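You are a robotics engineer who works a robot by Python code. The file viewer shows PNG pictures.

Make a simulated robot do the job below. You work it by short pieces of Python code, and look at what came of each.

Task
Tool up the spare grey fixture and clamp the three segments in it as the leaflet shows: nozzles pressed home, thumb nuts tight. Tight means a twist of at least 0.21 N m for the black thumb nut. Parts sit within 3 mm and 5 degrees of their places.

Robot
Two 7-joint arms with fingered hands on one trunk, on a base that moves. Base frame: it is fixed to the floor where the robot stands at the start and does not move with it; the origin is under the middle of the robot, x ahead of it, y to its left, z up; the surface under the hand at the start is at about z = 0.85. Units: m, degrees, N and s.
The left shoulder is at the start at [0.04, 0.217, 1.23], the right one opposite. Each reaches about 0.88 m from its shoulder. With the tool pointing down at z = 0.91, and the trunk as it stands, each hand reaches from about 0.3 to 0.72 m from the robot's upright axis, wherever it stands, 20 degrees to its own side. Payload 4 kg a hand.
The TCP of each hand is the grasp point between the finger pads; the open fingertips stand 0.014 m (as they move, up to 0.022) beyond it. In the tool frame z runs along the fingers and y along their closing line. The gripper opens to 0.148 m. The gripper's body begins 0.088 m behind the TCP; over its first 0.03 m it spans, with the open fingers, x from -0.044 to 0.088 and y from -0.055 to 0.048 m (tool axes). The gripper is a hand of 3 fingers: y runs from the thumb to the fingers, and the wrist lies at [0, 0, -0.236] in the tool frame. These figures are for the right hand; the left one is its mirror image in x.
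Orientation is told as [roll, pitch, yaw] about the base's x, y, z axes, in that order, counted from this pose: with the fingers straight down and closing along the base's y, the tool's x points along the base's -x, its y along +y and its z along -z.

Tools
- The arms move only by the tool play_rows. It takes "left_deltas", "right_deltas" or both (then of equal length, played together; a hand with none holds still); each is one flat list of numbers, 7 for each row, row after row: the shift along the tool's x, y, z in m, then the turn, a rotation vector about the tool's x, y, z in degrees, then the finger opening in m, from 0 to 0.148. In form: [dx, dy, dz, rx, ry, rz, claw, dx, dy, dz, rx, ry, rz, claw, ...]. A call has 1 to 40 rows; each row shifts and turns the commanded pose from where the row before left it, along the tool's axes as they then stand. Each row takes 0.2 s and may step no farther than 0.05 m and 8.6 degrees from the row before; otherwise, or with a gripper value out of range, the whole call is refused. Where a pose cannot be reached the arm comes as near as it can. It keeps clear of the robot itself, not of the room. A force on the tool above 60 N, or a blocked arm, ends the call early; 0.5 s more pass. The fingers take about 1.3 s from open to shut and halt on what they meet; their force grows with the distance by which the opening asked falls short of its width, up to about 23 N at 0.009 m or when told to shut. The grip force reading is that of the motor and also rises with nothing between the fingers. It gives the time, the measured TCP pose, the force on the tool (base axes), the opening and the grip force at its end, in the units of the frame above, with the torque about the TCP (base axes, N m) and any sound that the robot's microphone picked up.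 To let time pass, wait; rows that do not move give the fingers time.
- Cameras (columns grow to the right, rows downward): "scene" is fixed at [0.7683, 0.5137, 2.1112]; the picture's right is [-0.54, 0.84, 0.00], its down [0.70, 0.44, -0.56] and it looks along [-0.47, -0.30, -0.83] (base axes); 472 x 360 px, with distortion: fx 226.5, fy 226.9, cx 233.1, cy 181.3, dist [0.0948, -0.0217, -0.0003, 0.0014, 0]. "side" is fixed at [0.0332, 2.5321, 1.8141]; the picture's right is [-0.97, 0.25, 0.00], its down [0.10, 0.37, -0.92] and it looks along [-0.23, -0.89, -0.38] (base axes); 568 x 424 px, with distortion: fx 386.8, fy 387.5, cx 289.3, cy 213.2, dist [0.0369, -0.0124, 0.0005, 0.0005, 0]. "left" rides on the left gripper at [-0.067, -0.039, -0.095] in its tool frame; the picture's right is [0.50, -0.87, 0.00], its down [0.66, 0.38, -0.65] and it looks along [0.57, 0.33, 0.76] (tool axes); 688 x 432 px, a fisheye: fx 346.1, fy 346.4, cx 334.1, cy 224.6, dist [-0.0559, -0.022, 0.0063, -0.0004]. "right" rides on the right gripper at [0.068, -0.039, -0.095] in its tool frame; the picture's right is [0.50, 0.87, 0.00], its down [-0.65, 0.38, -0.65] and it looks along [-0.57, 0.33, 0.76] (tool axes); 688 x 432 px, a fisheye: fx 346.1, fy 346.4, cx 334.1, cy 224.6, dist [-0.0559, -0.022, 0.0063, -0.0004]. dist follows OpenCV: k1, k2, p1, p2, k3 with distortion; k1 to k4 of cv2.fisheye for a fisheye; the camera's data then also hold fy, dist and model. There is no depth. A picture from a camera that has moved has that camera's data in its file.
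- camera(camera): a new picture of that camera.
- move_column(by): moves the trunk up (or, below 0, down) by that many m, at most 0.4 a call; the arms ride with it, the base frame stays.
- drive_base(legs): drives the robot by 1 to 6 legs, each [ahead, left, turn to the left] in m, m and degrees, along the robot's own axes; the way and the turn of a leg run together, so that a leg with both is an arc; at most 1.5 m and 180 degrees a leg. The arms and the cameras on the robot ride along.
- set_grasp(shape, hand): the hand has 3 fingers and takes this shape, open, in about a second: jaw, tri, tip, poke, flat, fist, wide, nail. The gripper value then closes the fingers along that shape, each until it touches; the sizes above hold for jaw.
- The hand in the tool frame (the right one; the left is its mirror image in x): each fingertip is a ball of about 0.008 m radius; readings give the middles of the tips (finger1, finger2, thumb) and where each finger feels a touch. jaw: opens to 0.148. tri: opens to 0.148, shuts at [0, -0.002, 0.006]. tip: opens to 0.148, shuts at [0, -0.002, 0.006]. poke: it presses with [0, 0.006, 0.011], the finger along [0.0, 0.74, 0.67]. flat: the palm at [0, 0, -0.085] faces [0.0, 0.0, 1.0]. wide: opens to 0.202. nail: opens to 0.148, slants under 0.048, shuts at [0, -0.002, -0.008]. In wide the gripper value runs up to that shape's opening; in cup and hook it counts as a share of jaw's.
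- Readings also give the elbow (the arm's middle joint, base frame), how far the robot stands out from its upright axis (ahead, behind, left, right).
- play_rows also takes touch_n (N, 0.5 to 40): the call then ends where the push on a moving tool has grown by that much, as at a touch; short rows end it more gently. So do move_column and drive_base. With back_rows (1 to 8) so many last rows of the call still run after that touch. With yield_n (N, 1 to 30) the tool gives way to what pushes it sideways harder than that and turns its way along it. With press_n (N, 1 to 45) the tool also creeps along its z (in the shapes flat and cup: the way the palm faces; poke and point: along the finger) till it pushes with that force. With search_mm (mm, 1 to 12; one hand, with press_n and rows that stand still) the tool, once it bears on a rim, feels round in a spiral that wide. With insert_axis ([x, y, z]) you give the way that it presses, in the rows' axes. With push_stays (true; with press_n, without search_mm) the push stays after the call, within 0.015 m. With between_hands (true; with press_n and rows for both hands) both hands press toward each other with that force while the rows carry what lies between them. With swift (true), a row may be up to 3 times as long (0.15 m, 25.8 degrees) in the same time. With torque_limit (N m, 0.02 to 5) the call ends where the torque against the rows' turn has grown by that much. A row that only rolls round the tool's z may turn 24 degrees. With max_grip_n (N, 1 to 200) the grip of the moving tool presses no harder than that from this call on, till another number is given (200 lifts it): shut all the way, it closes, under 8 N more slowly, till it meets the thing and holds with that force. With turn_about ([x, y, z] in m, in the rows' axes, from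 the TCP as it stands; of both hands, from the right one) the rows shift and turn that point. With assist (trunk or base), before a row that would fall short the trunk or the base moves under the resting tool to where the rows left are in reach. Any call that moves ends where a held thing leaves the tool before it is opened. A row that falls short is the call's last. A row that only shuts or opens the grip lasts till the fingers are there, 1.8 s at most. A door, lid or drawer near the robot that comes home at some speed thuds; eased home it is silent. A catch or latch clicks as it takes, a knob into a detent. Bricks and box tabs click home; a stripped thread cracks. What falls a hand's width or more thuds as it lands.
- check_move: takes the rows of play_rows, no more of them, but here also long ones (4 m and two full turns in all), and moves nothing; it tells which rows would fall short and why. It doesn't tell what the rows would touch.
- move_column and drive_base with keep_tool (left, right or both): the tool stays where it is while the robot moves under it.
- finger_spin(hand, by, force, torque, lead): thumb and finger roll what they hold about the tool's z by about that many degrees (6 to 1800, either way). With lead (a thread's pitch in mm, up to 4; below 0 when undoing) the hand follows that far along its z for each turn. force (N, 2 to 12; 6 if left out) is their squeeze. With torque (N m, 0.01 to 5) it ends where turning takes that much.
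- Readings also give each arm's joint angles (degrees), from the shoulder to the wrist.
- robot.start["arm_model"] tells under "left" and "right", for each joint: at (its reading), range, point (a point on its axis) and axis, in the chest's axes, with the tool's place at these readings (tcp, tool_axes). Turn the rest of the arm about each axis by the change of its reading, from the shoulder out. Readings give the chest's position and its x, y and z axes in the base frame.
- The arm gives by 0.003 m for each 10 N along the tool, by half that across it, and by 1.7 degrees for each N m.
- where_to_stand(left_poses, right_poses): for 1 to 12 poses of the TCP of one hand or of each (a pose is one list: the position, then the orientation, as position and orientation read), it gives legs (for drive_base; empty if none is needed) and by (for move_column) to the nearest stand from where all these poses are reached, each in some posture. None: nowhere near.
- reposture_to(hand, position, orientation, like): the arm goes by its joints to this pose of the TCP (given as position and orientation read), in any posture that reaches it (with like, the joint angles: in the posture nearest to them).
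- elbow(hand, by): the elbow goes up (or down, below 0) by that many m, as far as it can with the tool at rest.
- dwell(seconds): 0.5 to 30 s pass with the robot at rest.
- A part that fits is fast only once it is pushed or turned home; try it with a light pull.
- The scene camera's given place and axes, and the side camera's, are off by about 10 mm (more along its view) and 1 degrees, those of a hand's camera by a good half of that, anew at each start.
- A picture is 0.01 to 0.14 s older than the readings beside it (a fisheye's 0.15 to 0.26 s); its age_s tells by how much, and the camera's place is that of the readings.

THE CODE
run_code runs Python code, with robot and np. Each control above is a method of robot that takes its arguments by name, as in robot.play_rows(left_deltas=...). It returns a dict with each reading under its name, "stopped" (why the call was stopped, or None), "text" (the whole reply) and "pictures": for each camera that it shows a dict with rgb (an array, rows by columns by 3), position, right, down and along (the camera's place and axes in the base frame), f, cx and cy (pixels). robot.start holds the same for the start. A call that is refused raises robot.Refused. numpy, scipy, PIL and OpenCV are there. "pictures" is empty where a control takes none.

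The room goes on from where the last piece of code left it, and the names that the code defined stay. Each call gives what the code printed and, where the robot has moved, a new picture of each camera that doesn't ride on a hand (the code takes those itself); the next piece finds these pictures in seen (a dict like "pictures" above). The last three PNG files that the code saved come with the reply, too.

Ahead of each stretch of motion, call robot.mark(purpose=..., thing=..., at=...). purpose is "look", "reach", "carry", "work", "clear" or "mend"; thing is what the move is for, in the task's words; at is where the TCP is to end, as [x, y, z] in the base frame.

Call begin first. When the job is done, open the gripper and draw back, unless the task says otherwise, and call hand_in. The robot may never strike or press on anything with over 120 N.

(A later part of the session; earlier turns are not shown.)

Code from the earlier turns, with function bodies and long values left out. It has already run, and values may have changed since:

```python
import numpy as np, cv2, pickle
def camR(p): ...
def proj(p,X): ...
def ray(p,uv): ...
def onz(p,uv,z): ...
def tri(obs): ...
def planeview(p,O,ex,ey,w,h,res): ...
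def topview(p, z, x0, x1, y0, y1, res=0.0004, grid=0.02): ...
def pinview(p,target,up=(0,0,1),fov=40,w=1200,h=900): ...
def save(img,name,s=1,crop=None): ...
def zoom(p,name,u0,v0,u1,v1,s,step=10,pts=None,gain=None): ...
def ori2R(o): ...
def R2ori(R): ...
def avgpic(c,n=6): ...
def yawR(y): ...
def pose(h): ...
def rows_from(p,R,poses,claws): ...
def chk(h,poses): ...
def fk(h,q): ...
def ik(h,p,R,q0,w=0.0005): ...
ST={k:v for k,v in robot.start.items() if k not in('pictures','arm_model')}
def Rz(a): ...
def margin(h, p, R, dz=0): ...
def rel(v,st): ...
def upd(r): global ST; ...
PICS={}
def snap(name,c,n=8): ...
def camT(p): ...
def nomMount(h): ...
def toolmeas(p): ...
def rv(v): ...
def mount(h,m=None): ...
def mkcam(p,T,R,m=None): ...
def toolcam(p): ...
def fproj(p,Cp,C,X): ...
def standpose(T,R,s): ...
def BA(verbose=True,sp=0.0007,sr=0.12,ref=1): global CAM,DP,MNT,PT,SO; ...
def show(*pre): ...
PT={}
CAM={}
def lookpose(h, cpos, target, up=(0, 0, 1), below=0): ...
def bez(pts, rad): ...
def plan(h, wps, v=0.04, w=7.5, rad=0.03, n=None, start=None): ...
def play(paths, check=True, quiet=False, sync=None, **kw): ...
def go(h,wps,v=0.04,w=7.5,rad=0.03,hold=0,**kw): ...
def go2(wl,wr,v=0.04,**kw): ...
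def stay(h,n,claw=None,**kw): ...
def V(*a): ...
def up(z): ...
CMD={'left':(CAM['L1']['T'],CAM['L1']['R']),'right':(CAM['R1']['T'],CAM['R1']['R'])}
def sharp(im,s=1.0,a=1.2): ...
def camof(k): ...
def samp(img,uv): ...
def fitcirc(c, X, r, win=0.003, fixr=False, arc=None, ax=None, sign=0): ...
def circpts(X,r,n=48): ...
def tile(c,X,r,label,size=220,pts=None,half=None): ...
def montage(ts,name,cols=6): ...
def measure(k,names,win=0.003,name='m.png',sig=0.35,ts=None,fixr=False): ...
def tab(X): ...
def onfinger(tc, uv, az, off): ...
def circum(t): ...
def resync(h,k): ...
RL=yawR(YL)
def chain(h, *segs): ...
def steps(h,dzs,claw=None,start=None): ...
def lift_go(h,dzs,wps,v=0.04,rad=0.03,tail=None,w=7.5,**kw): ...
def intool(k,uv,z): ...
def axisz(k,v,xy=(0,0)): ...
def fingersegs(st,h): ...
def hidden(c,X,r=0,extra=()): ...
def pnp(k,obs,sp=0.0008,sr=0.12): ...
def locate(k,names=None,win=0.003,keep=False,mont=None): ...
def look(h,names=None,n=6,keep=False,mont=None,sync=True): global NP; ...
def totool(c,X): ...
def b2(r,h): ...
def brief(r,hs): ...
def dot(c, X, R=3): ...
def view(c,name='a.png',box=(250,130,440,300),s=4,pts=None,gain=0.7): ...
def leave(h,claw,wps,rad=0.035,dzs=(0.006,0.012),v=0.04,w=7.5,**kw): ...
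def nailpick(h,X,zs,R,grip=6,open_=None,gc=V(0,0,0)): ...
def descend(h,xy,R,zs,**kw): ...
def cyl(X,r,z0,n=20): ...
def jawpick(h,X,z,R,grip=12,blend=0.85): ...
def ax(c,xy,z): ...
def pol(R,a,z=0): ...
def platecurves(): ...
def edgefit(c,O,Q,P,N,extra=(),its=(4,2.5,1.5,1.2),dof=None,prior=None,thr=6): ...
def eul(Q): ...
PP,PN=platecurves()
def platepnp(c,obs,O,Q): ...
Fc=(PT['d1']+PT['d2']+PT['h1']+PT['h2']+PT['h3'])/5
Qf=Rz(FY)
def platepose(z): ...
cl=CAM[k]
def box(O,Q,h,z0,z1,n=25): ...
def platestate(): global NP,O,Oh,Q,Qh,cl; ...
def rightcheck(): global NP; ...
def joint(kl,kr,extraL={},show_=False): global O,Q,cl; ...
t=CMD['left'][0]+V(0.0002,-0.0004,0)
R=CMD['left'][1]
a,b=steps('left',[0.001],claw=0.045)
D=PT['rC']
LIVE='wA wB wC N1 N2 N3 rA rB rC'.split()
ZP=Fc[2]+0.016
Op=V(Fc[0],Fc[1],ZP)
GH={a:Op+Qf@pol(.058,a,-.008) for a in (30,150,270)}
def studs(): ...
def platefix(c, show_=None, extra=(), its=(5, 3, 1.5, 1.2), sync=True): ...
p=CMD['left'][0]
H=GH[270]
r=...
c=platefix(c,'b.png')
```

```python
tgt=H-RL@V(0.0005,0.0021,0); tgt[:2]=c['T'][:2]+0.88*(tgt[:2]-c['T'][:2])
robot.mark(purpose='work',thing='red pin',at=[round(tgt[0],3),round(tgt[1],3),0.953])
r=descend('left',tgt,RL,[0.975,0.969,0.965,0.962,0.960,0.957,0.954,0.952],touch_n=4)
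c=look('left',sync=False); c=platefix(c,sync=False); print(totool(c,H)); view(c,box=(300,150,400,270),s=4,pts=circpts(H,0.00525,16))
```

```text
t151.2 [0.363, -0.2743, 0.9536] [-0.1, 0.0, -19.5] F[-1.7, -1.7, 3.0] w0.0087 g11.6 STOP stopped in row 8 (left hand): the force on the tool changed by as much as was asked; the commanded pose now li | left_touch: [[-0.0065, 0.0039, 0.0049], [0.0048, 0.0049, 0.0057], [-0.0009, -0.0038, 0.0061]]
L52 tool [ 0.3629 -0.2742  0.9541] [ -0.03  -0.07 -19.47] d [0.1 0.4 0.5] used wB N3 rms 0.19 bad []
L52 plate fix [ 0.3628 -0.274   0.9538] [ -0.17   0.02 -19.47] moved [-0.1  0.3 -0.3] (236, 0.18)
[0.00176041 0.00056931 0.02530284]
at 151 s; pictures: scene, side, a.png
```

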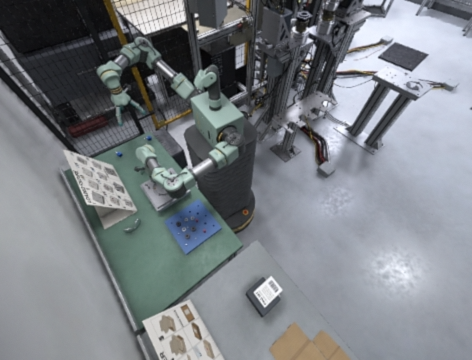

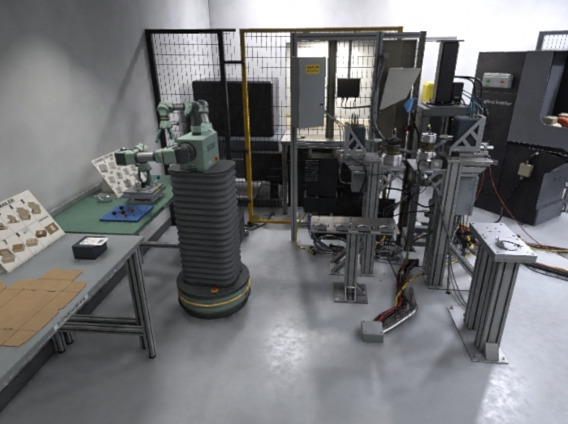

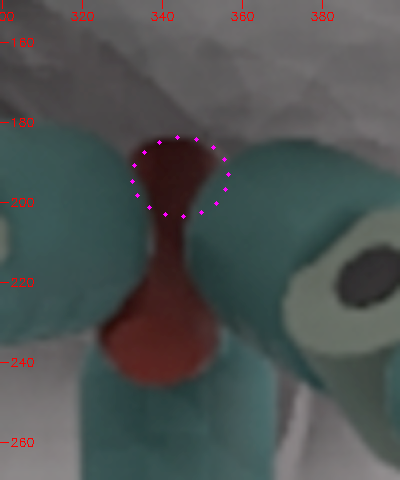

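```python
CMD['left']=(c['T'].copy(),RL)
p=c['T']+V(-0.0009,-0.0009,-0.0005)
r=play({'left':([(p,RL)]*4,[0]*4)},press_n=6,check=False); print(r['left_wrist_force'])
CMD['left']=(V(p[0],p[1],r['left_position'][2]-0.0015),RL)
robot.mark(purpose='clear',thing='red pin',at=[round(p[0],3),round(p[1],3),1.015])
a,b=steps('left',[0.001,0.004],claw=0.026); r=play({'left':(a,b)},check=False)
c=look('left',sync=False); c=platefix(c,sync=False)
view(c,box=(300,150,400,270),s=4,pts=np.vstack([circpts(H,0.006,16),circpts(H+up(0.026),0.0044,16)]))
```

```text
t152.2 [0.362, -0.2766, 0.9535] [0.0, 0.0, -19.4] F[-1.88, -0.7, 5.19] w0.0088 g11.8 | left_touch: [[-0.0065, 0.0042, 0.005], [0.0039, 0.0053, 0.0049], [-0.0005, -0.0035, 0.0052]]
[-1.5, 0.1, 6.1]
t153.2 [0.3634, -0.2744, 0.9556] [0.0, 0.0, -19.4] F[-0.1, 1.3, 0.0] w0.0243 g0.1
L53 tool [ 0.3626 -0.2747  0.9555] [  0.02  -0.05 -19.42] d [-0.1  0.   0. ] used N3 rms 0.01 bad []
L53 plate fix [ 0.3626 -0.2749  0.9551] [ -0.07  -0.   -19.42] moved [-0.1 -0.1 -0.4] (262, 0.2)
at 153 s; pictures: scene, side, a.png
```

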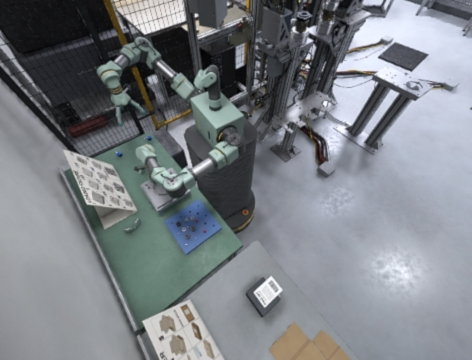

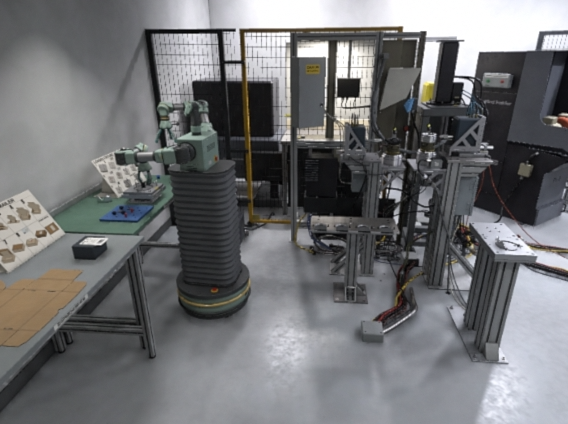

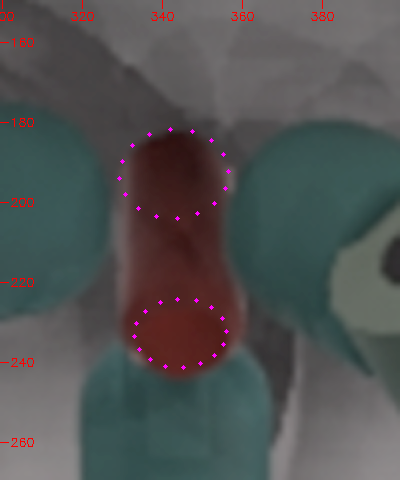

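```python
CMD['left']=(c['T'].copy(),RL); p=CMD['left'][0]
def lookb(h,b=0.65,plate=False,**kw):
    p0=CMD[h][0].copy(); c=look(h,sync=False,**kw)
    if plate: c=platefix(c,sync=False)
    print('  err vs cmd',((c['T']-p0)*1000).round(1)); CMD[h]=(p0+b*(c['T']-p0),CMD[h][1]); return c
def touchc(r,h):
    import re
    for l in r['text'].split('\n'):
        if l.startswith(h+'_touch'):
            t=eval(l.split(':',1)[1].replace(' -,',' None,').replace('[-,','[None,').replace(' -]',' None]'))
            return circum(t)[0] if all(x is not None for x in t) else None
D=PT['rB']; robot.mark(purpose='reach',thing='red pin',at=[round(D[0],3),round(D[1],3),0.89])
r=lift_go('left',[0.01,0.02],[(V(p[0],p[1],1.018),RL,0.03),(V(0.41,-0.07,1.018),RL,0.03),(V(D[0],D[1],0.96),RL,None),(V(D[0],D[1],0.915),RL,None)],rad=[0.012,0.05,0.03],tail=[0],max_grip_n=200)
c=lookb('left'); print(totool(c,D))
view(c,box=(280,140,410,250),s=3,pts=np.vstack([circpts(D,0.0044,20),circpts(V(D[0],D[1],0.866),0.006,20)]))
assert np.abs(totool(c,D)[:2]).max()<0.005
r=jawpick('left',D,0.8905,RL,blend=1); assert 0.005<r['left_gripper_width']<0.013
LIVE.remove('rB'); p=CMD['left'][0]; H=GH[30]
robot.mark(purpose='carry',thing='red pin',at=[round(H[0],3),round(H[1],3),0.953])
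r=lift_go('left',[0.005,0.008,0.01],[(V(p[0],p[1],1.03),RL,None),(V(H[0],H[1],1.035),RL,None),(V(H[0],H[1],0.978),RL,None)],rad=[0.08,0.012],tail=[0])
c=lookb('left',plate=True); print(totool(c,H),touchc(r,'left'))
o=touchc(r,'left')+[0.0012,0.0004]
view(c,'b.png',box=(300,130,400,270),s=5,pts=np.vstack([circpts(H,0.00525,16),circpts(c['T']+c['R']@V(*o,0.032),0.005,16),circpts(c['T']+c['R']@V(*o,-0.002),0.0044,16)]))
```

```text
t157.3 [0.4408, 0.058, 0.9117] [-0.1, 0.0, -19.6] F[0.1, 0.8, 0.2] w0.032 g0.0
L54 tool [0.4399 0.0589 0.9131] [ -0.08  -0.08 -19.47] d [-1.   0.5  1.1] used wB wC N1 N2 rms 0.06 bad []
  err vs cmd [ 2.1  0.9 -1.9]
[ 0.00172466 -0.00147283  0.02106083]
t160.1 [0.437, 0.0583, 0.8935] [-0.1, -0.1, -19.4] F[0.11, -0.16, 0.43] w0.008 g7.9 | left_touch: [[-0.0043, 0.0033, 0.0053], [0.0057, 0.003, 0.0053], [-0.0006, -0.0062, 0.0061]]
t164.3 [0.4379, -0.2102, 0.9775] [0.0, -0.1, -19.4] F[-0.2, -0.4, -0.6] w0.0084 g9.3 | left_touch: [[-0.0049, 0.0032, 0.0053], [0.005, 0.0026, 0.0046], [-0.0008, -0.0061, 0.0046]]
L55 tool [ 0.438  -0.2101  0.9787] [  0.02  -0.12 -19.34] d [-0.3 -0.  -0.1] used N1 rms 0.05 bad []
L55 plate fix [ 0.4377 -0.21    0.9784] [ -0.06  -0.03 -19.53] moved [-0.3  0.1 -0.3] (260, 0.19)
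  err vs cmd [-0.2 -1.9  0.4]
[0.0004474  0.00194128 0.04986019] [-0.00014126 -0.00025583]
at 164 s; pictures: scene, side, a.png, b.png
```

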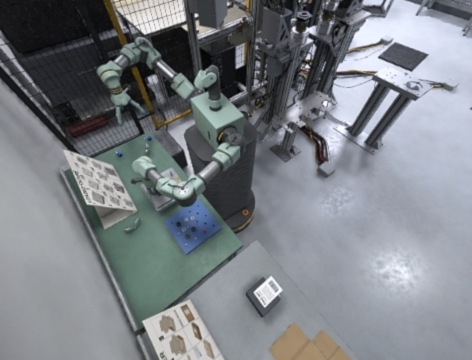

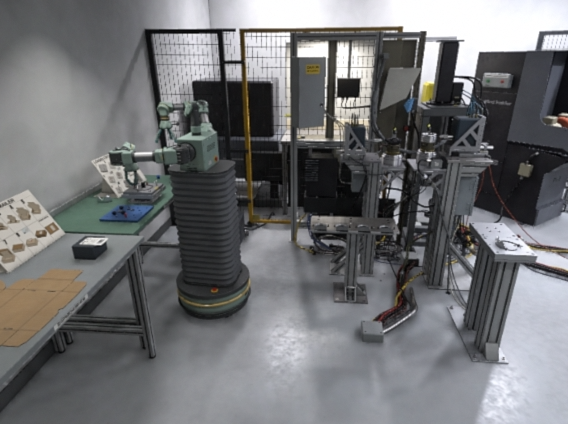

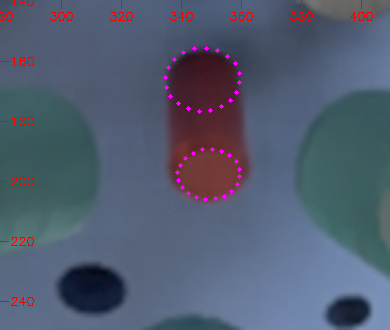

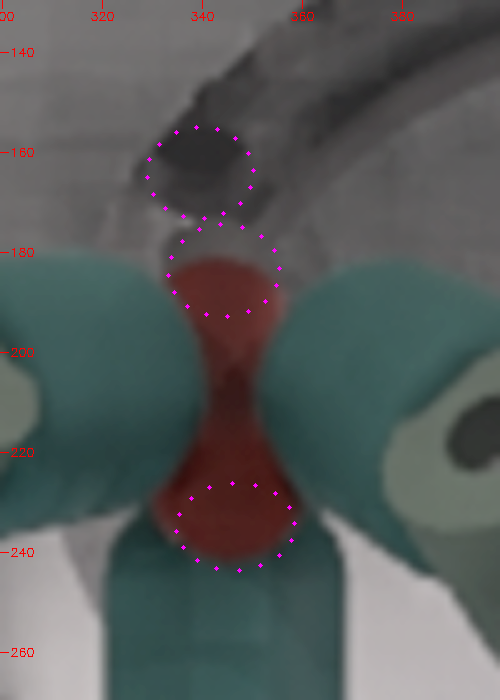

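```python
tgt=H-RL@V(0.0007,0.0004,0)
robot.mark(purpose='work',thing='red pin',at=[round(tgt[0],3),round(tgt[1],3),0.955])
r=descend('left',tgt,RL,[0.973,0.968,0.965,0.962,0.959,0.956,0.954,0.952],touch_n=4)
c=look('left',sync=False); c=platefix(c,sync=False); print(totool(c,H)); view(c,box=(300,150,400,270),s=4,pts=circpts(H,0.006,16))
```

```text
t166.1 [0.4377, -0.2089, 0.9633] [0.0, -0.1, -19.4] F[0.5, -0.9, 1.5] w0.0085 g12.3 STOP stopped in row 7 (left hand): the force on the tool changed by as much as was asked; the commanded pose now li | left_touch: [[-0.0055, 0.0028, 0.0063], [0.0052, 0.003, 0.0052], [0.0002, -0.0055, 0.0048]]
L56 tool [ 0.438  -0.2078  0.9636] [  0.03  -0.11 -19.41] d [0.1 0.1 0.1] used N1 rms 0.03 bad []
L56 plate fix [ 0.4379 -0.2077  0.9635] [ -0.12  -0.07 -19.48] moved [-0.1  0.1 -0.1] (260, 0.15)
[-0.00015856 -0.00020599  0.03499105]
at 166 s; pictures: scene, side, a.png
```

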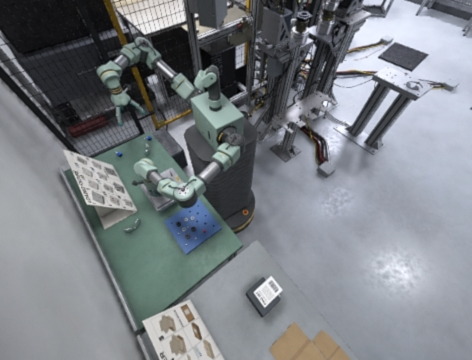

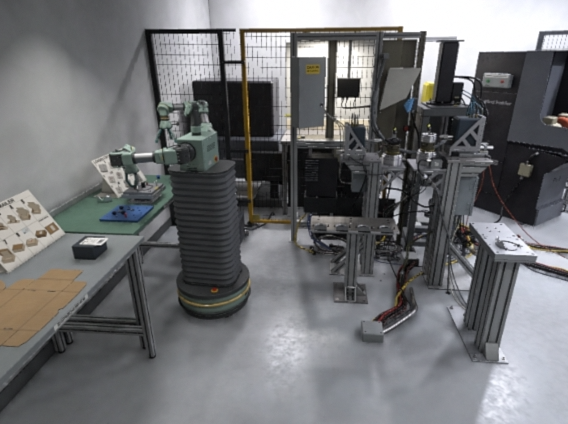

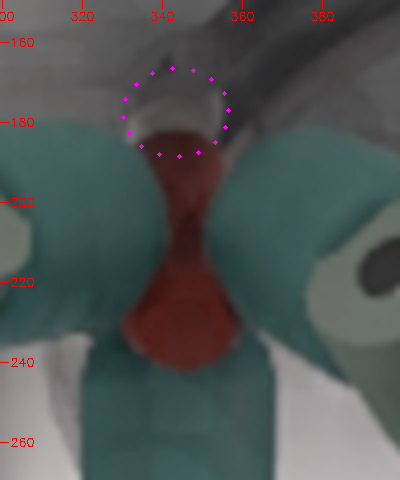

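```python
p=snap(c['key'],'left',20); c['rgb']=p['rgb']
im1=zoom(c,None,322,158,366,200,14,10,proj(c,circpts(H,0.00525,24)),0.6); im2=zoom(c,None,322,158,366,200,14,10,None,0.6)
montage([im1,im2],'a.png'); print(ST['left_ft_torque'])
```

```text
[0.0, 0.0, 0.0]
at 166 s; pictures: a.png
```

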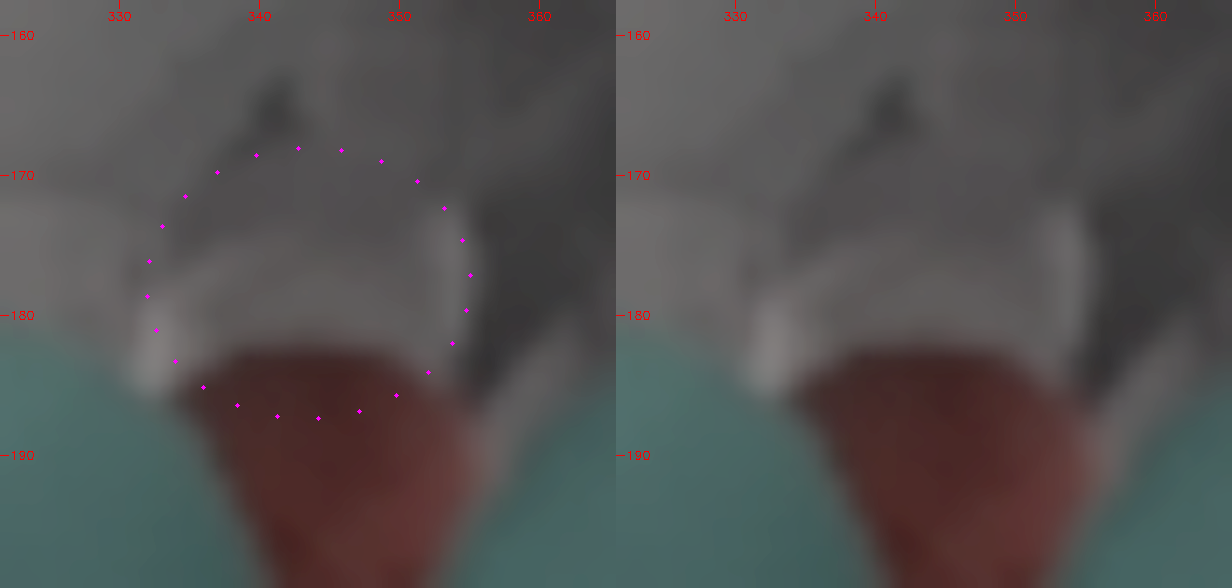

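```python
CMD['left']=(c['T'].copy(),RL)
t=c['T']+RL@V(-0.0016,-0.0009,0)
r=play({'left':([(t+up(0.0012),RL),(t+up(0.0008),RL)],[0,0])},check=False)
r=stay('left',2,press_n=7,search_mm=2.5); print(r['text'][-400:])
c=look('left',sync=False); c=platefix(c,sync=False); print(totool(c,H)); view(c,box=(300,150,400,270),s=4,pts=circpts(H,0.006,16))
```

```text
t166.7 [0.4388, -0.2074, 0.9639] [0.0, 0.0, -19.4] F[-0.2, -0.5, -0.3] w0.0084 g12.2 | left_touch: [[-0.0061, 0.0032, 0.0057], [0.0053, 0.0028, 0.0052], [-0.0001, -0.0056, 0.0051]]
t184.5 [0.4356, -0.211, 0.9534] [0.1, -0.4, -19.4] F[1.02, 0.05, 4.06] w0.0081 g11.9 | left_touch: [[-0.0064, 0.0029, 0.0045], [0.006, 0.0027, 0.0037], [-0.0008, -0.0046, 0.0038]] | the left tool went since the first touch: [-0.0033, -0.0009, -0.0007]

left joints allow a turn about the tool's z of: [140.0, -240.0]
the left tool went since the first touch: [-0.0033, -0.0009, -0.0007]
trunk travel left (down, up): [-0.4, 0.105]
robot x, y, heading: [-0.0379, -0.0723, -24.4]
stands out: [0.581, 0.276, 0.391, 0.585]
chest position: [-0.0276, -0.0754, 1.2288]
chest axes: [[0.9106, -0.4132, -0.0049], [0.4132, 0.9106, 0.0008], [0.0041, -0.0028, 1.0]]
L57 tool [ 0.4355 -0.2106  0.9541] [  0.1   -0.36 -19.42] d [-0.2 -0.  -0.2] used N1 rms 0.05 bad []
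L57 plate fix [ 0.4356 -0.2105  0.9536] [  0.06  -0.24 -19.49] moved [ 0.1  0.1 -0.4] (231, 0.13)
[-0.0013401   0.00303985  0.02511238]
at 184 s; pictures: scene, side, a.png
```

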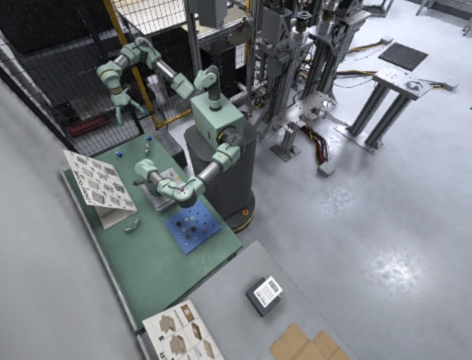

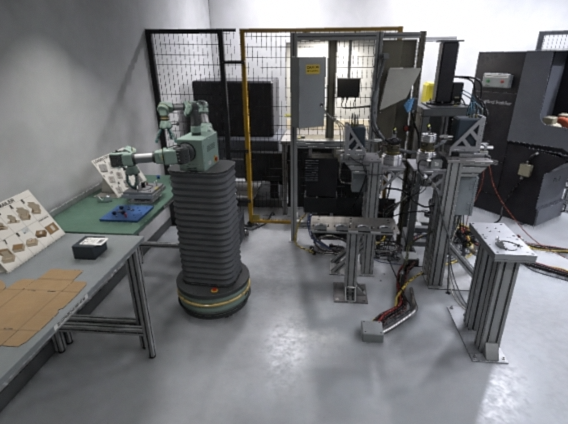

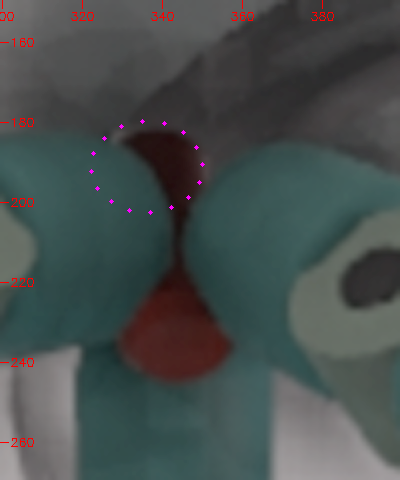

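```python
CMD['left']=(c['T']-up(0.001),RL)
t=H-RL@V(0.0006,0.0007,0); t[2]=0.9532
r=play({'left':([(t,RL)]*2,[0,0])},check=False)
robot.mark(purpose='clear',thing='red pin',at=[round(t[0],3),round(t[1],3),1.015])
a,b=steps('left',[0.001,0.004],claw=0.026); r=play({'left':(a,b)},check=False)
c=look('left',sync=False); c=platefix(c,sync=False)
view(c,box=(300,150,400,270),s=4,pts=np.vstack([circpts(H,0.006,16),circpts(H+up(0.026),0.0044,16)]))
```

```text
t185.5 [0.4359, -0.2102, 0.9551] [0.0, -0.1, -19.5] F[0.6, -0.9, -0.2] w0.0082 g8.6 | left_touch: [[-0.0061, 0.0031, 0.0049], [0.0048, 0.0035, 0.0042], [-0.0004, -0.0065, 0.0052]]
t186.5 [0.4367, -0.2081, 0.9589] [0.0, -0.1, -19.4] F[0.3, 0.6, -0.4] w0.0253 g0.1
L58 tool [ 0.4365 -0.2083  0.9588] [  0.03  -0.07 -19.47] d [-0.2  0.  -0. ] used N1 rms 0.03 bad []
L58 plate fix [ 0.4368 -0.2091  0.9589] [ -0.06  -0.05 -19.46] moved [ 0.2 -0.8  0.1] (254, 0.19)
at 186 s; pictures: scene, side, a.png
```

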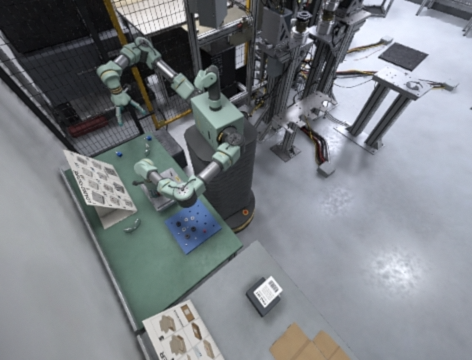

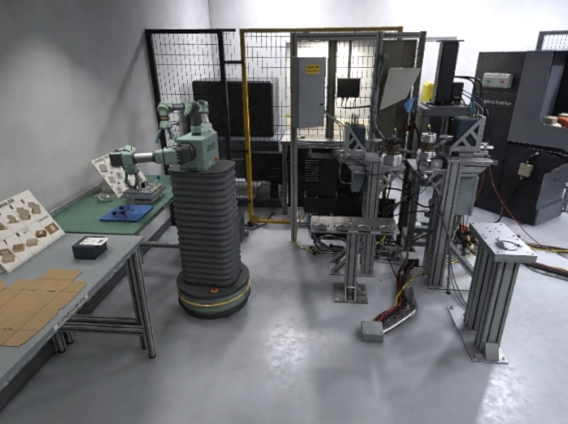

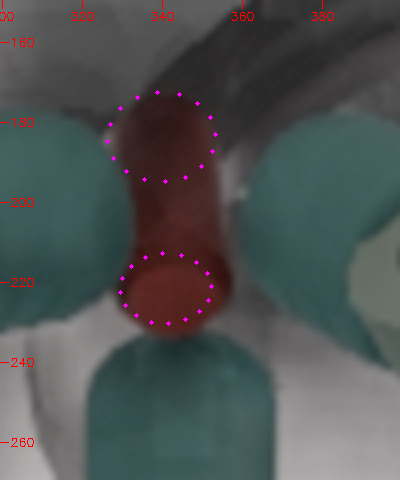

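```python
CMD['left']=(0.5*(c['T']+CMD['left'][0]),RL); p=CMD['left'][0]
D=PT['rA']; robot.mark(purpose='reach',thing='red pin',at=[round(D[0],3),round(D[1],3),0.89])
r=lift_go('left',[0.01,0.02],[(V(p[0],p[1],1.018),RL,0.03),(V(0.45,-0.07,1.018),RL,0.03),(V(D[0],D[1],0.96),RL,None),(V(D[0],D[1],0.915),RL,None)],rad=[0.012,0.05,0.03],tail=[0],max_grip_n=200)
c=lookb('left'); Xt,rr,s=fitcirc(c,D,0.0044,0.003,sign=0); print(totool(c,D),totool(c,Xt))
view(c,box=(280,140,410,250),s=3,pts=np.vstack([circpts(D,0.0044,20),circpts(V(D[0],D[1],0.866),0.006,20)]))
assert np.abs(totool(c,D)[:2]).max()<0.005
r=jawpick('left',D,0.890,RL,blend=1); assert 0.005<r['left_gripper_width']<0.013
LIVE.remove('rA'); p=CMD['left'][0]; H=GH[150]
robot.mark(purpose='carry',thing='red pin',at=[round(H[0],3),round(H[1],3),0.953])
r=lift_go('left',[0.005,0.008,0.01],[(V(p[0],p[1],0.99),RL,None),(V(0.365,-0.05,1.025),RL,None),(V(H[0],H[1],1.025),RL,None),(V(H[0],H[1],0.978),RL,None)],rad=[0.05,0.05,0.012],tail=[0])
c=lookb('left',plate=True); print(totool(c,H),touchc(r,'left'))
o=touchc(r,'left')+[0.0018,0.0008]
view(c,'b.png',box=(300,130,400,270),s=5,pts=np.vstack([circpts(H,0.00525,16),circpts(c['T']+c['R']@V(*o,0.033),0.004,16),circpts(c['T']+c['R']@V(*o,-0.002),0.0044,16)]))
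```

```text
t190.9 [0.4656, 0.1303, 0.9156] [-0.1, -0.1, -19.4] F[0.6, 0.4, -1.0] w0.0286 g0.0
L59 tool [0.4655 0.1311 0.9161] [ -0.12  -0.1  -19.43] d [-0.7  0.2  0.5] used wC N2 rms 0.09 bad []
  err vs cmd [ 0.3 -0.8  1.1]
[0.00057963 0.00071426 0.02409075] [0.00186004 0.00180942 0.02408628]
t193.5 [0.4644, 0.1318, 0.8891] [-0.1, 0.0, -19.6] F[0.18, -0.32, 0.18] w0.0054 g8.4 | left_touch: [[-0.0047, 0.0038, 0.0062], [0.0056, 0.0058, 0.0059], [-0.0006, -0.004, 0.0063]]
t197.0 [0.3437, -0.1729, 0.9808] [0.0, 0.0, -19.4] F[0.3, -0.6, 0.2] w0.0066 g8.4 | left_touch: [[-0.0056, 0.0042, 0.0063], [0.005, 0.005, 0.005], [0.0004, -0.0042, 0.0059]]
L60 tool [ 0.3431 -0.1729  0.9821] [ 1.600e-01 -1.000e-02 -1.934e+01] d [-0.5  0.3  1.5] used wA wB N1 N2 N3 rms 0.15 bad []
L60 plate fix [ 0.3422 -0.174   0.9829] [  0.11   0.15 -19.48] moved [-0.9 -1.1  0.8] (235, 0.2)
  err vs cmd [-1.2  0.1  4.9]
[-0.0013301   0.00025676  0.05440589] [-8.82352941e-05  1.79411765e-03]
at 197 s; pictures: scene, side, a.png, b.png
```

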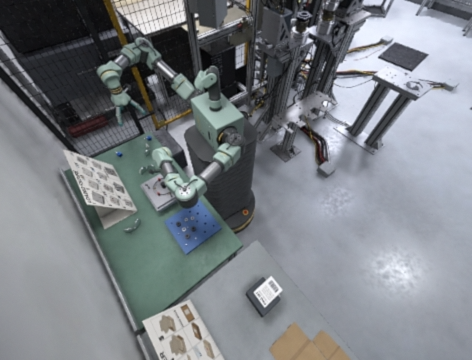

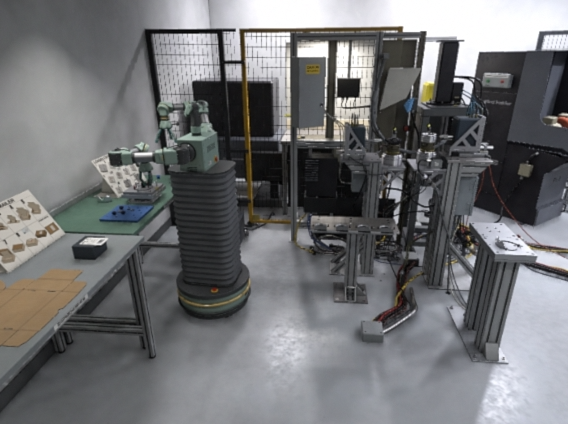

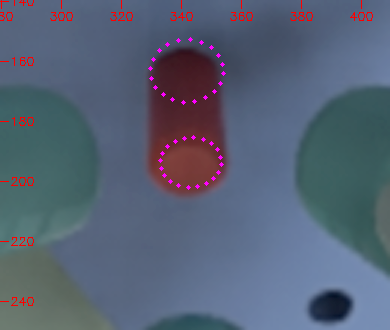

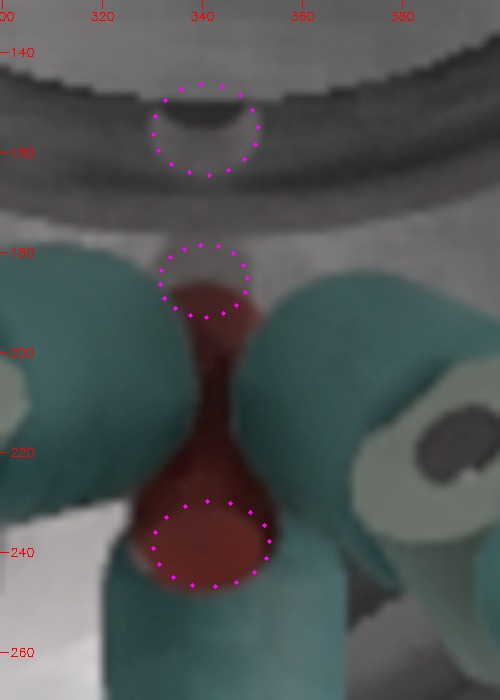

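```python
tgt=H-RL@V(0.001,0.0023,0)
robot.mark(purpose='work',thing='red pin',at=[round(tgt[0],3),round(tgt[1],3),0.952])
r=descend('left',tgt,RL,[0.975,0.969,0.964,0.961,0.958,0.955,0.952,0.950],touch_n=4)
c=look('left',sync=False); c=platefix(c,sync=False); print(totool(c,H)); view(c,box=(300,150,400,270),s=4,pts=circpts(H,0.006,16))
```

```text
t199.2 [0.3429, -0.1784, 0.9525] [0.0, -0.1, -19.4] F[0.6, -0.5, 1.6] w0.0065 g9.9 STOP stopped in row 8 (left hand): the force on the tool changed by as much as was asked; the commanded pose now li | left_touch: [[-0.006, 0.0032, 0.0059], [0.0052, 0.0046, 0.0054], [-0.0004, -0.004, 0.0061]]
L61 tool [ 0.3436 -0.1779  0.9527] [ -0.02  -0.15 -19.43] d [0.3 0.1 0.2] used wA wB N1 N2 N3 rms 0.11 bad []
L61 plate fix [ 0.3435 -0.1777  0.9523] [  0.03  -0.06 -19.51] moved [-0.1  0.2 -0.5] (219, 0.2)
[0.00129249 0.0034385  0.02374676]
at 199 s; pictures: scene, side, a.png
```

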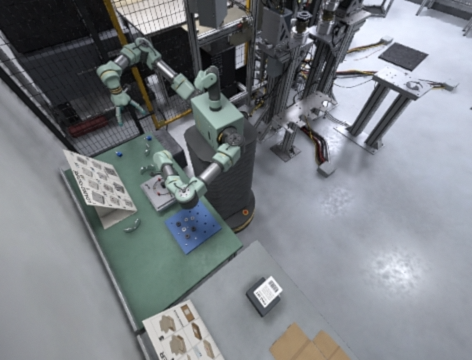

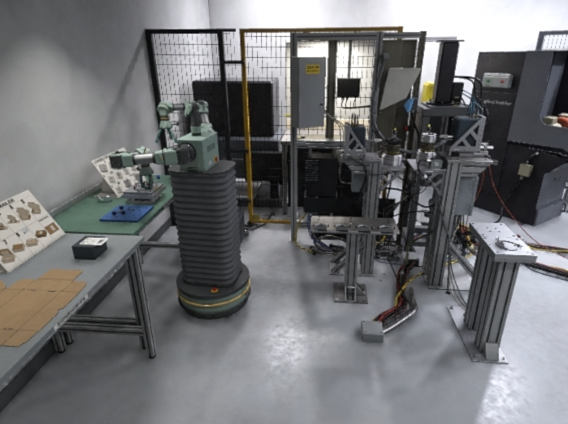

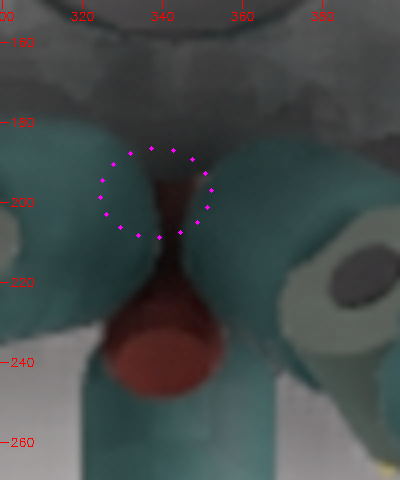

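```python
CMD['left']=(c['T']-up(0.0003),RL)
robot.mark(purpose='clear',thing='red pin',at=[round(H[0],3),round(H[1],3),1.015])
a,b=steps('left',[0.0005,0.004],claw=0.026); r=play({'left':(a,b)},check=False)
c=look('left',sync=False); c=platefix(c,sync=False); cpin=c
view(c,'c.png',box=(300,150,400,270),s=3,pts=np.vstack([circpts(H,0.006,16),circpts(H+up(0.027),0.0044,16)]))
S2=V(0.32,-0.45,0.87)
ts=[]
for k in ('L12','L26','L32','L51','R1','R3'):
    cc=CAM[k]; d=np.linalg.norm(cc['position']-S2); q=pinview(cc,S2,fov=np.degrees(2*np.arctan(0.075/d)),w=450,h=400); cv2.putText(q['rgb'],k,(5,20),0,0.6,(255,255,0),1); ts.append(q['rgb'])
montage(ts,'a.png',3)
S1=V(0.66,-0.215,0.87); ts=[]
for k in ('R0','R2','L32','L40','L41','R3'):
    cc=CAM[k]; d=np.linalg.norm(cc['position']-S1); q=pinview(cc,S1,fov=np.degrees(2*np.arctan(0.075/d)),w=450,h=400); cv2.putText(q['rgb'],k,(5,20),0,0.6,(255,255,0),1); ts.append(q['rgb'])
montage(ts,'b.png',3)
```

```text
t201.4 [0.3438, -0.1773, 0.9566] [0.0, -0.1, -19.4] F[-1.0, 0.1, -0.5] w0.0256 g0.0
L62 tool [ 0.3433 -0.1776  0.9563] [  0.03  -0.09 -19.4 ] d [-0.1 -0.3 -0.4] used wA wB N1 N2 N3 rms 0.14 bad []
L62 plate fix [ 0.3428 -0.1778  0.9563] [  0.06   0.   -19.51] moved [-0.5 -0.2  0. ] (233, 0.2)
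at 201 s; pictures: scene, side, c.png, a.png, b.png
```

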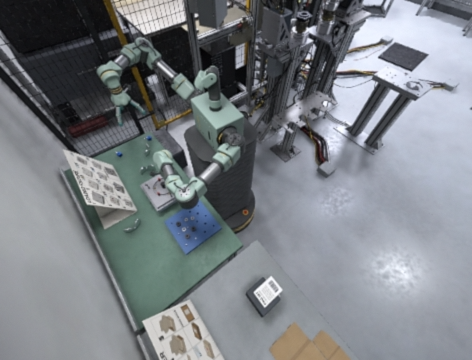

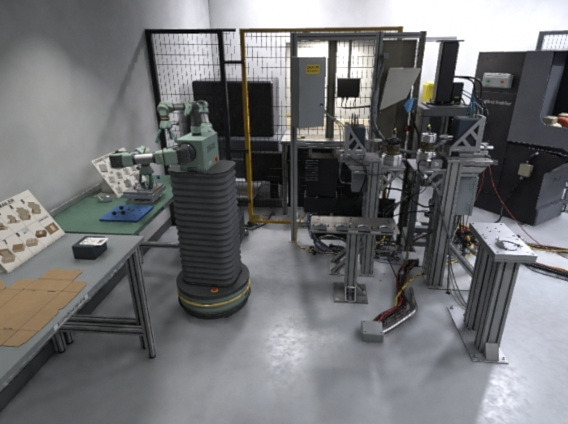

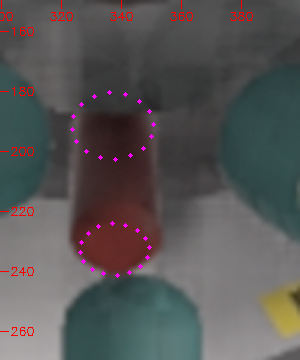

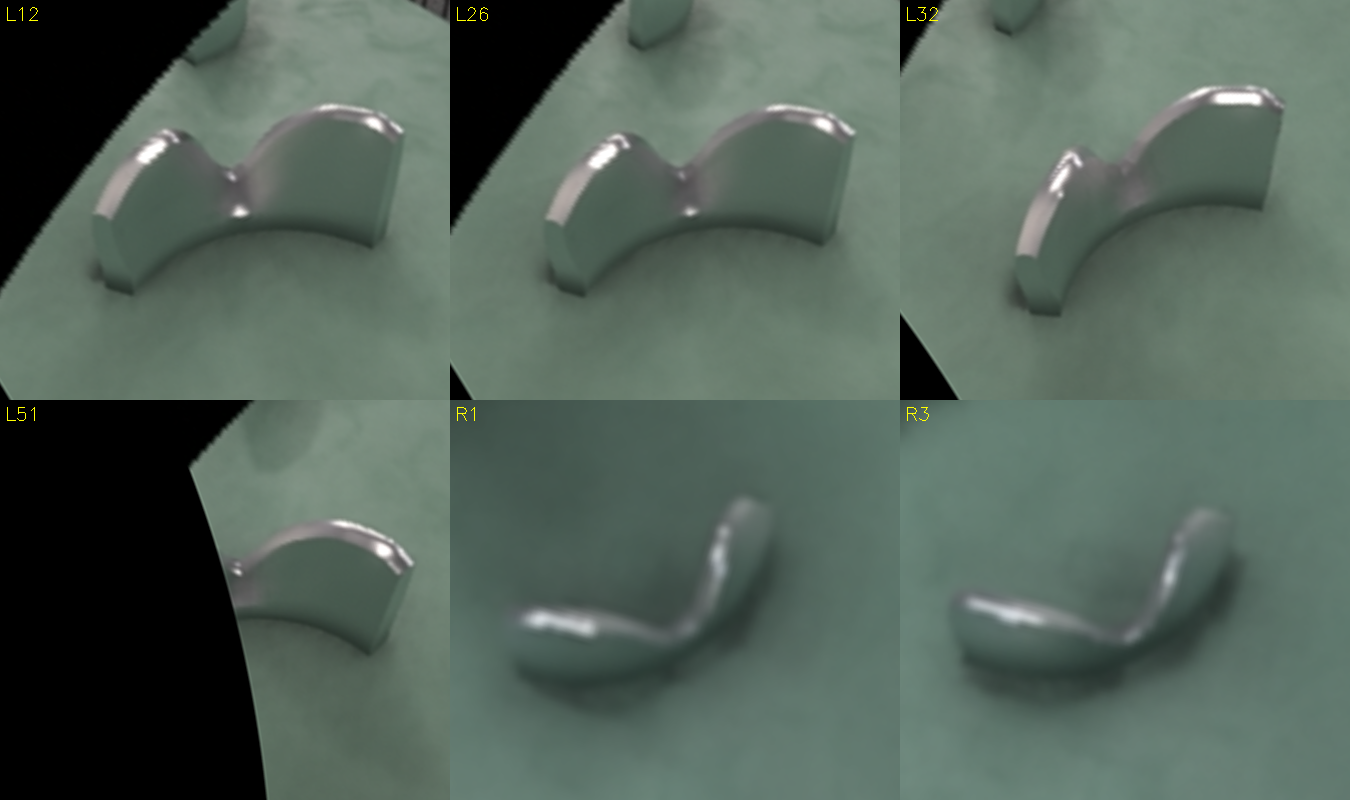

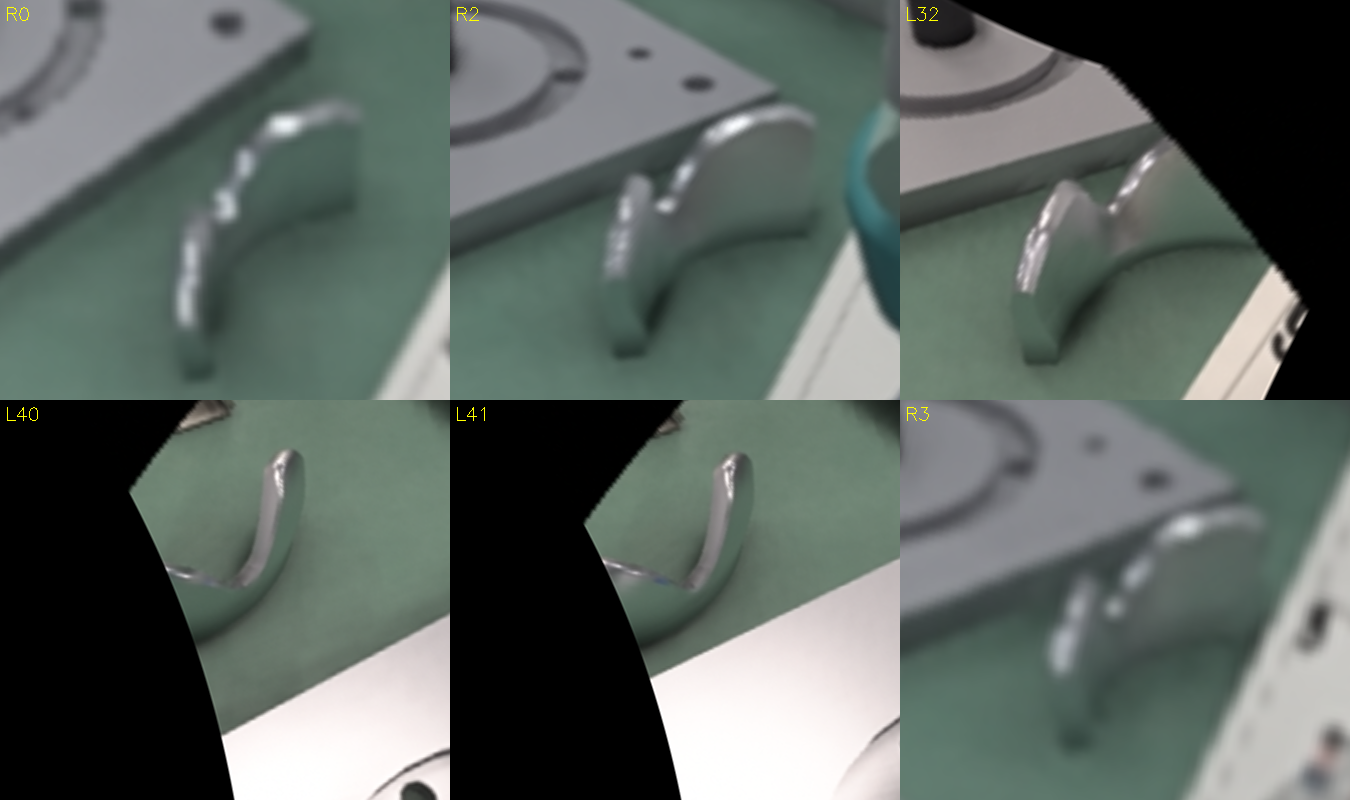

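```python
def pv(k,S,half=0.075,w=450,h=400):
    cc=CAM[k]; d=np.linalg.norm(cc['position']-S); return pinview(cc,S,fov=np.degrees(2*np.arctan(half/d)),w=w,h=h)
q={k:pv(k,S2) for k in ('L12','L26','L32','L51','R1','R3')}
F={'inL':dict(L12=(133,293),L26=(135,294),L32=(160,315)),'inR':dict(L12=(376,246),L26=(375,245),L32=(362,209),L51=(372,253)),'outL':dict(L12=(107,287),L26=(109,287),L32=(130,313)),
'topL':dict(L12=(103,215),L26=(105,223),L32=(127,255),R1=(298,99),R3=(308,110)),'topR':dict(L12=(400,133),L26=(402,133),L32=(380,103),L51=(408,167),R1=(62,210),R3=(55,197)),'val':dict(L12=(233,172),L26=(232,172),L32=(225,166),L51=(236,165),R1=(222,234),R3=(225,236))}
SG={}
for n,o in F.items():
    X,e=tri([(q[k],uv) for k,uv in o.items()]); SG[n]=X; print(n,X.round(4),np.abs(e).max())
for n in('inL','inR','outL'): print(n,[onz(q[k],uv,0.851).round(4).tolist() for k,uv in F[n].items()])
save(np.hstack([topview(CAM['L32'],0.851,0.26,0.39,-0.51,-0.38,0.0002,0.01),topview(CAM['R3'],0.851,0.26,0.39,-0.51,-0.38,0.0002,0.01)]),'a.png')
```

```text
inL [ 0.3587 -0.4562  0.8519] 0.9
inR [ 0.2865 -0.4099  0.8494] 1.5
outL [ 0.3609 -0.4661  0.8502] 0.8
topL [ 0.3608 -0.4614  0.882 ] 9.6
topR [ 0.2818 -0.4101  0.8948] 4.0
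val [ 0.3078 -0.4564  0.8717] 5.6
inL [[0.358, -0.4569, 0.851], [0.3578, -0.4569, 0.851], [0.3585, -0.4565, 0.851]]
inR [[0.2874, -0.4091, 0.851], [0.2884, -0.4088, 0.851], [0.2886, -0.4094, 0.851], [0.2872, -0.41, 0.851]]
outL [[0.3615, -0.4654, 0.851], [0.361, -0.4656, 0.851], [0.3616, -0.4657, 0.851]]
at 201 s; pictures: a.png
```

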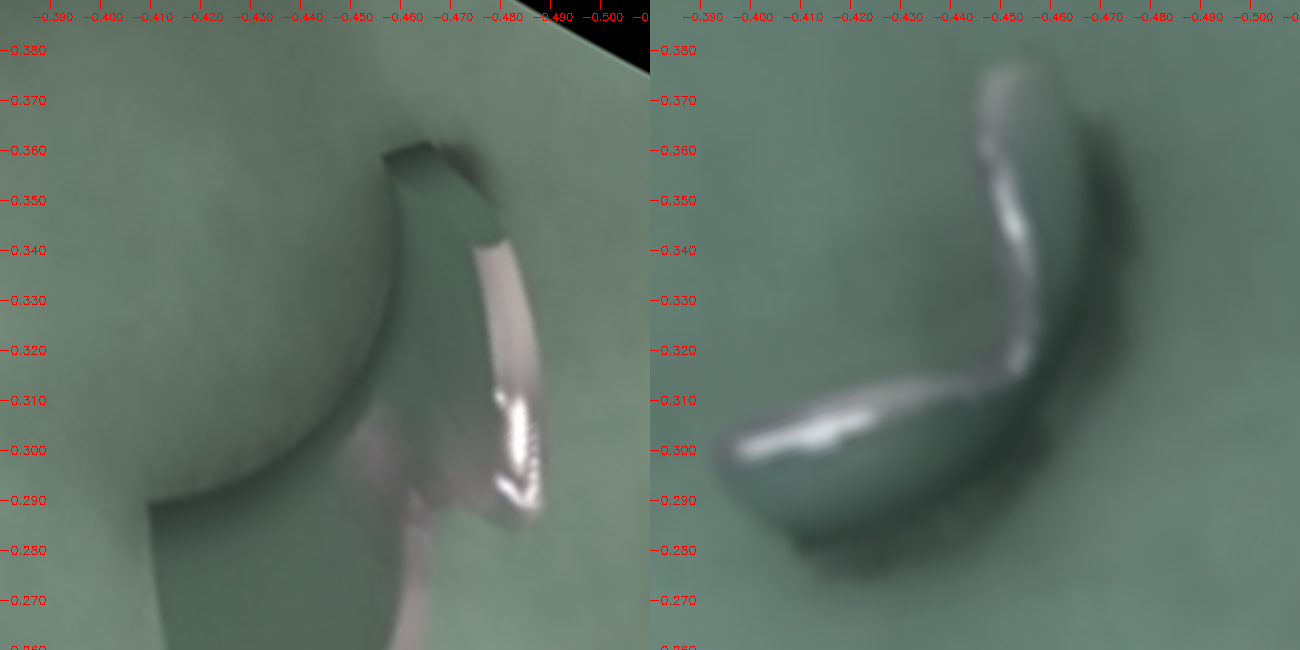

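```python
tc=toolcam(PICS['L41'])
for nm,pts in (('jaw .019',[((263.5,193.5),(198,244)),((405,215),(497,241))]),('jaw .0088',[((282,199),(216,248)),((398,216),(486,246))]),('jaw .06',[((216.5,175.5),(154.5,237.5)),((464,191.5),(551,236))])):
    print(nm,[[onfinger(tc,q_,az,o).tolist() for q_,o in zip(pp_,(0.009,0.011))] for pp_,az in zip(pts,(150,270))])
S3=V(0.19,-0.56,0.86)
save(np.hstack([topview(CAM['L32'],0.851,0.58,0.72,-0.29,-0.17,0.0003,0.02),topview(CAM['R2'],0.851,0.58,0.72,-0.29,-0.17,0.0003,0.02),topview(CAM['L40'],0.851,0.58,0.72,-0.29,-0.17,0.0003,0.02)]),'a.png')
save(np.hstack([topview(CAM[k],0.851,0.13,0.27,-0.63,-0.51,0.0003,0.02) for k in ('R1','R3','L1')]),'b.png')
```

```text
jaw .019 [[[0.0351, -0.012], [0.0479, -0.0429]], [[0.0252, -0.0164], [0.047, -0.0418]]]
jaw .0088 [[[0.029, -0.0108], [0.0435, -0.0419]], [[0.023, -0.0156], [0.0439, -0.0418]]]
jaw .06 [[[0.0508, -0.0132], [0.0581, -0.0464]], [[0.0449, -0.0173], [0.0602, -0.0474]]]
at 201 s; pictures: a.png, b.png
```

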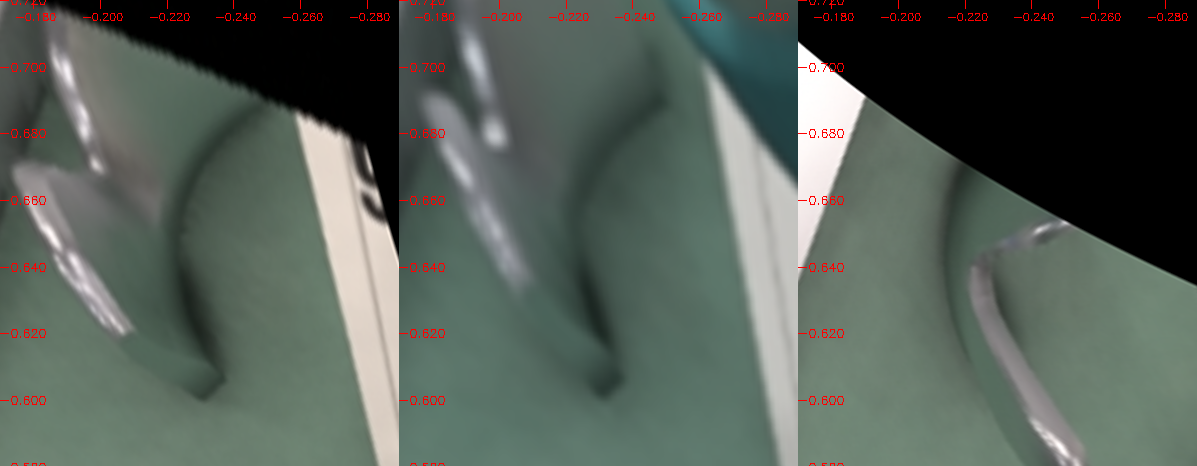

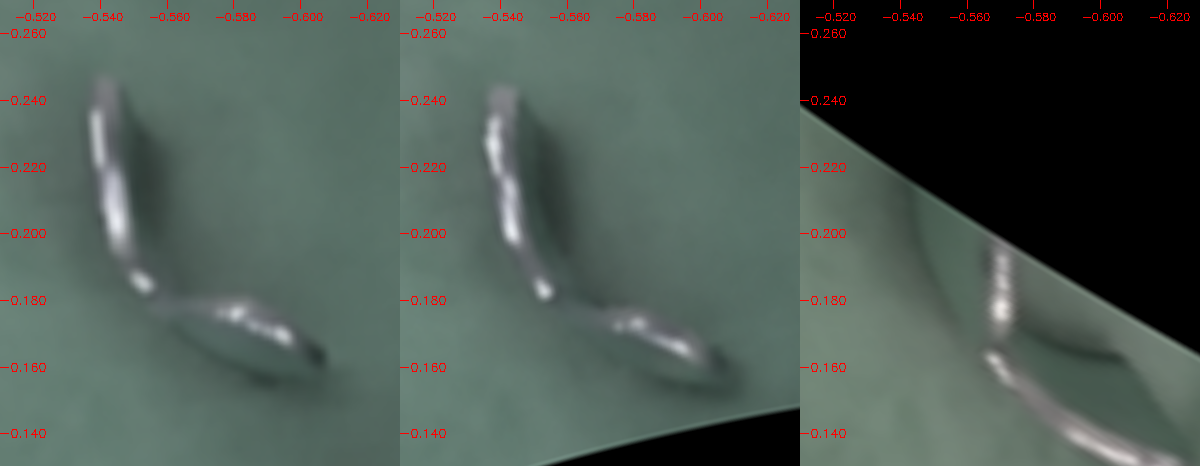

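```python
CMD['left']=(0.5*(cpin['T']+CMD['left'][0]),RL); p=CMD['left'][0]
C1=V(0.6431,-0.2739,0.851); A1=81.1
G1=C1+pol(0.061,A1); RG=yawR(A1-90)
print(chk('left',[(V(G1[0],G1[1],0.93),RG),(V(G1[0],G1[1],0.872),RG)])[:200])
robot.mark(purpose='reach',thing='segment',at=[round(G1[0],3),round(G1[1],3),0.874])
r=lift_go('left',[0.01,0.02],[(V(p[0],p[1],1.018),RL,0.03),(V(0.54,-0.19,1.018),RG,0.05),(V(G1[0],G1[1],0.99),RG,0.05),(V(G1[0],G1[1],0.935),RG,None)],rad=[0.012,0.05,0.03],tail=[0],max_grip_n=200)
c=look('left',sync=False); print(c['T']-CMD['left'][0],ST['left_joint angles']); save(c['rgb'],'a.png',2)
```

```text
left hand would fall short: row 2 (row 2: the arm is stretched; short by 0.049 m and 0.0 degrees; the last pose is in reach with the trunk moved by -0.1 m; with assist the robot looks for a place from
Traceback (most recent call last):
  File "code94", line 7, in <module>
    r=lift_go('left',[0.01,0.02],[(V(p[0],p[1],1.018),RL,0.03),(V(0.54,-0.19,1.018),RG,0.05),(V(G1[0],G1[1],0.99),RG,0.05),(V(G1[0],G1[1],0.935),RG,None)],rad=[0.012,0.05,0.03],tail=[0],max_grip_n=200)
  File "code29", line 17, in lift_go
    return play({h:(a+c,b+d)},**kw)
RuntimeError: left hand would fall short: row 13 (row 13: the arm is stretched; short by 0.01 m and 0.0 degrees; another posture of the arm reaches the last pose; with assist the robot looks for a place from which the rows are in reach)
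left fingertips at the last pose, as now bent (base frame): [[0.672, -0.205, 0.929], [0.637, -0.2, 0.929], [0.649, -0.234, 0.929]]
at 201 s; pictures: scene, side
```

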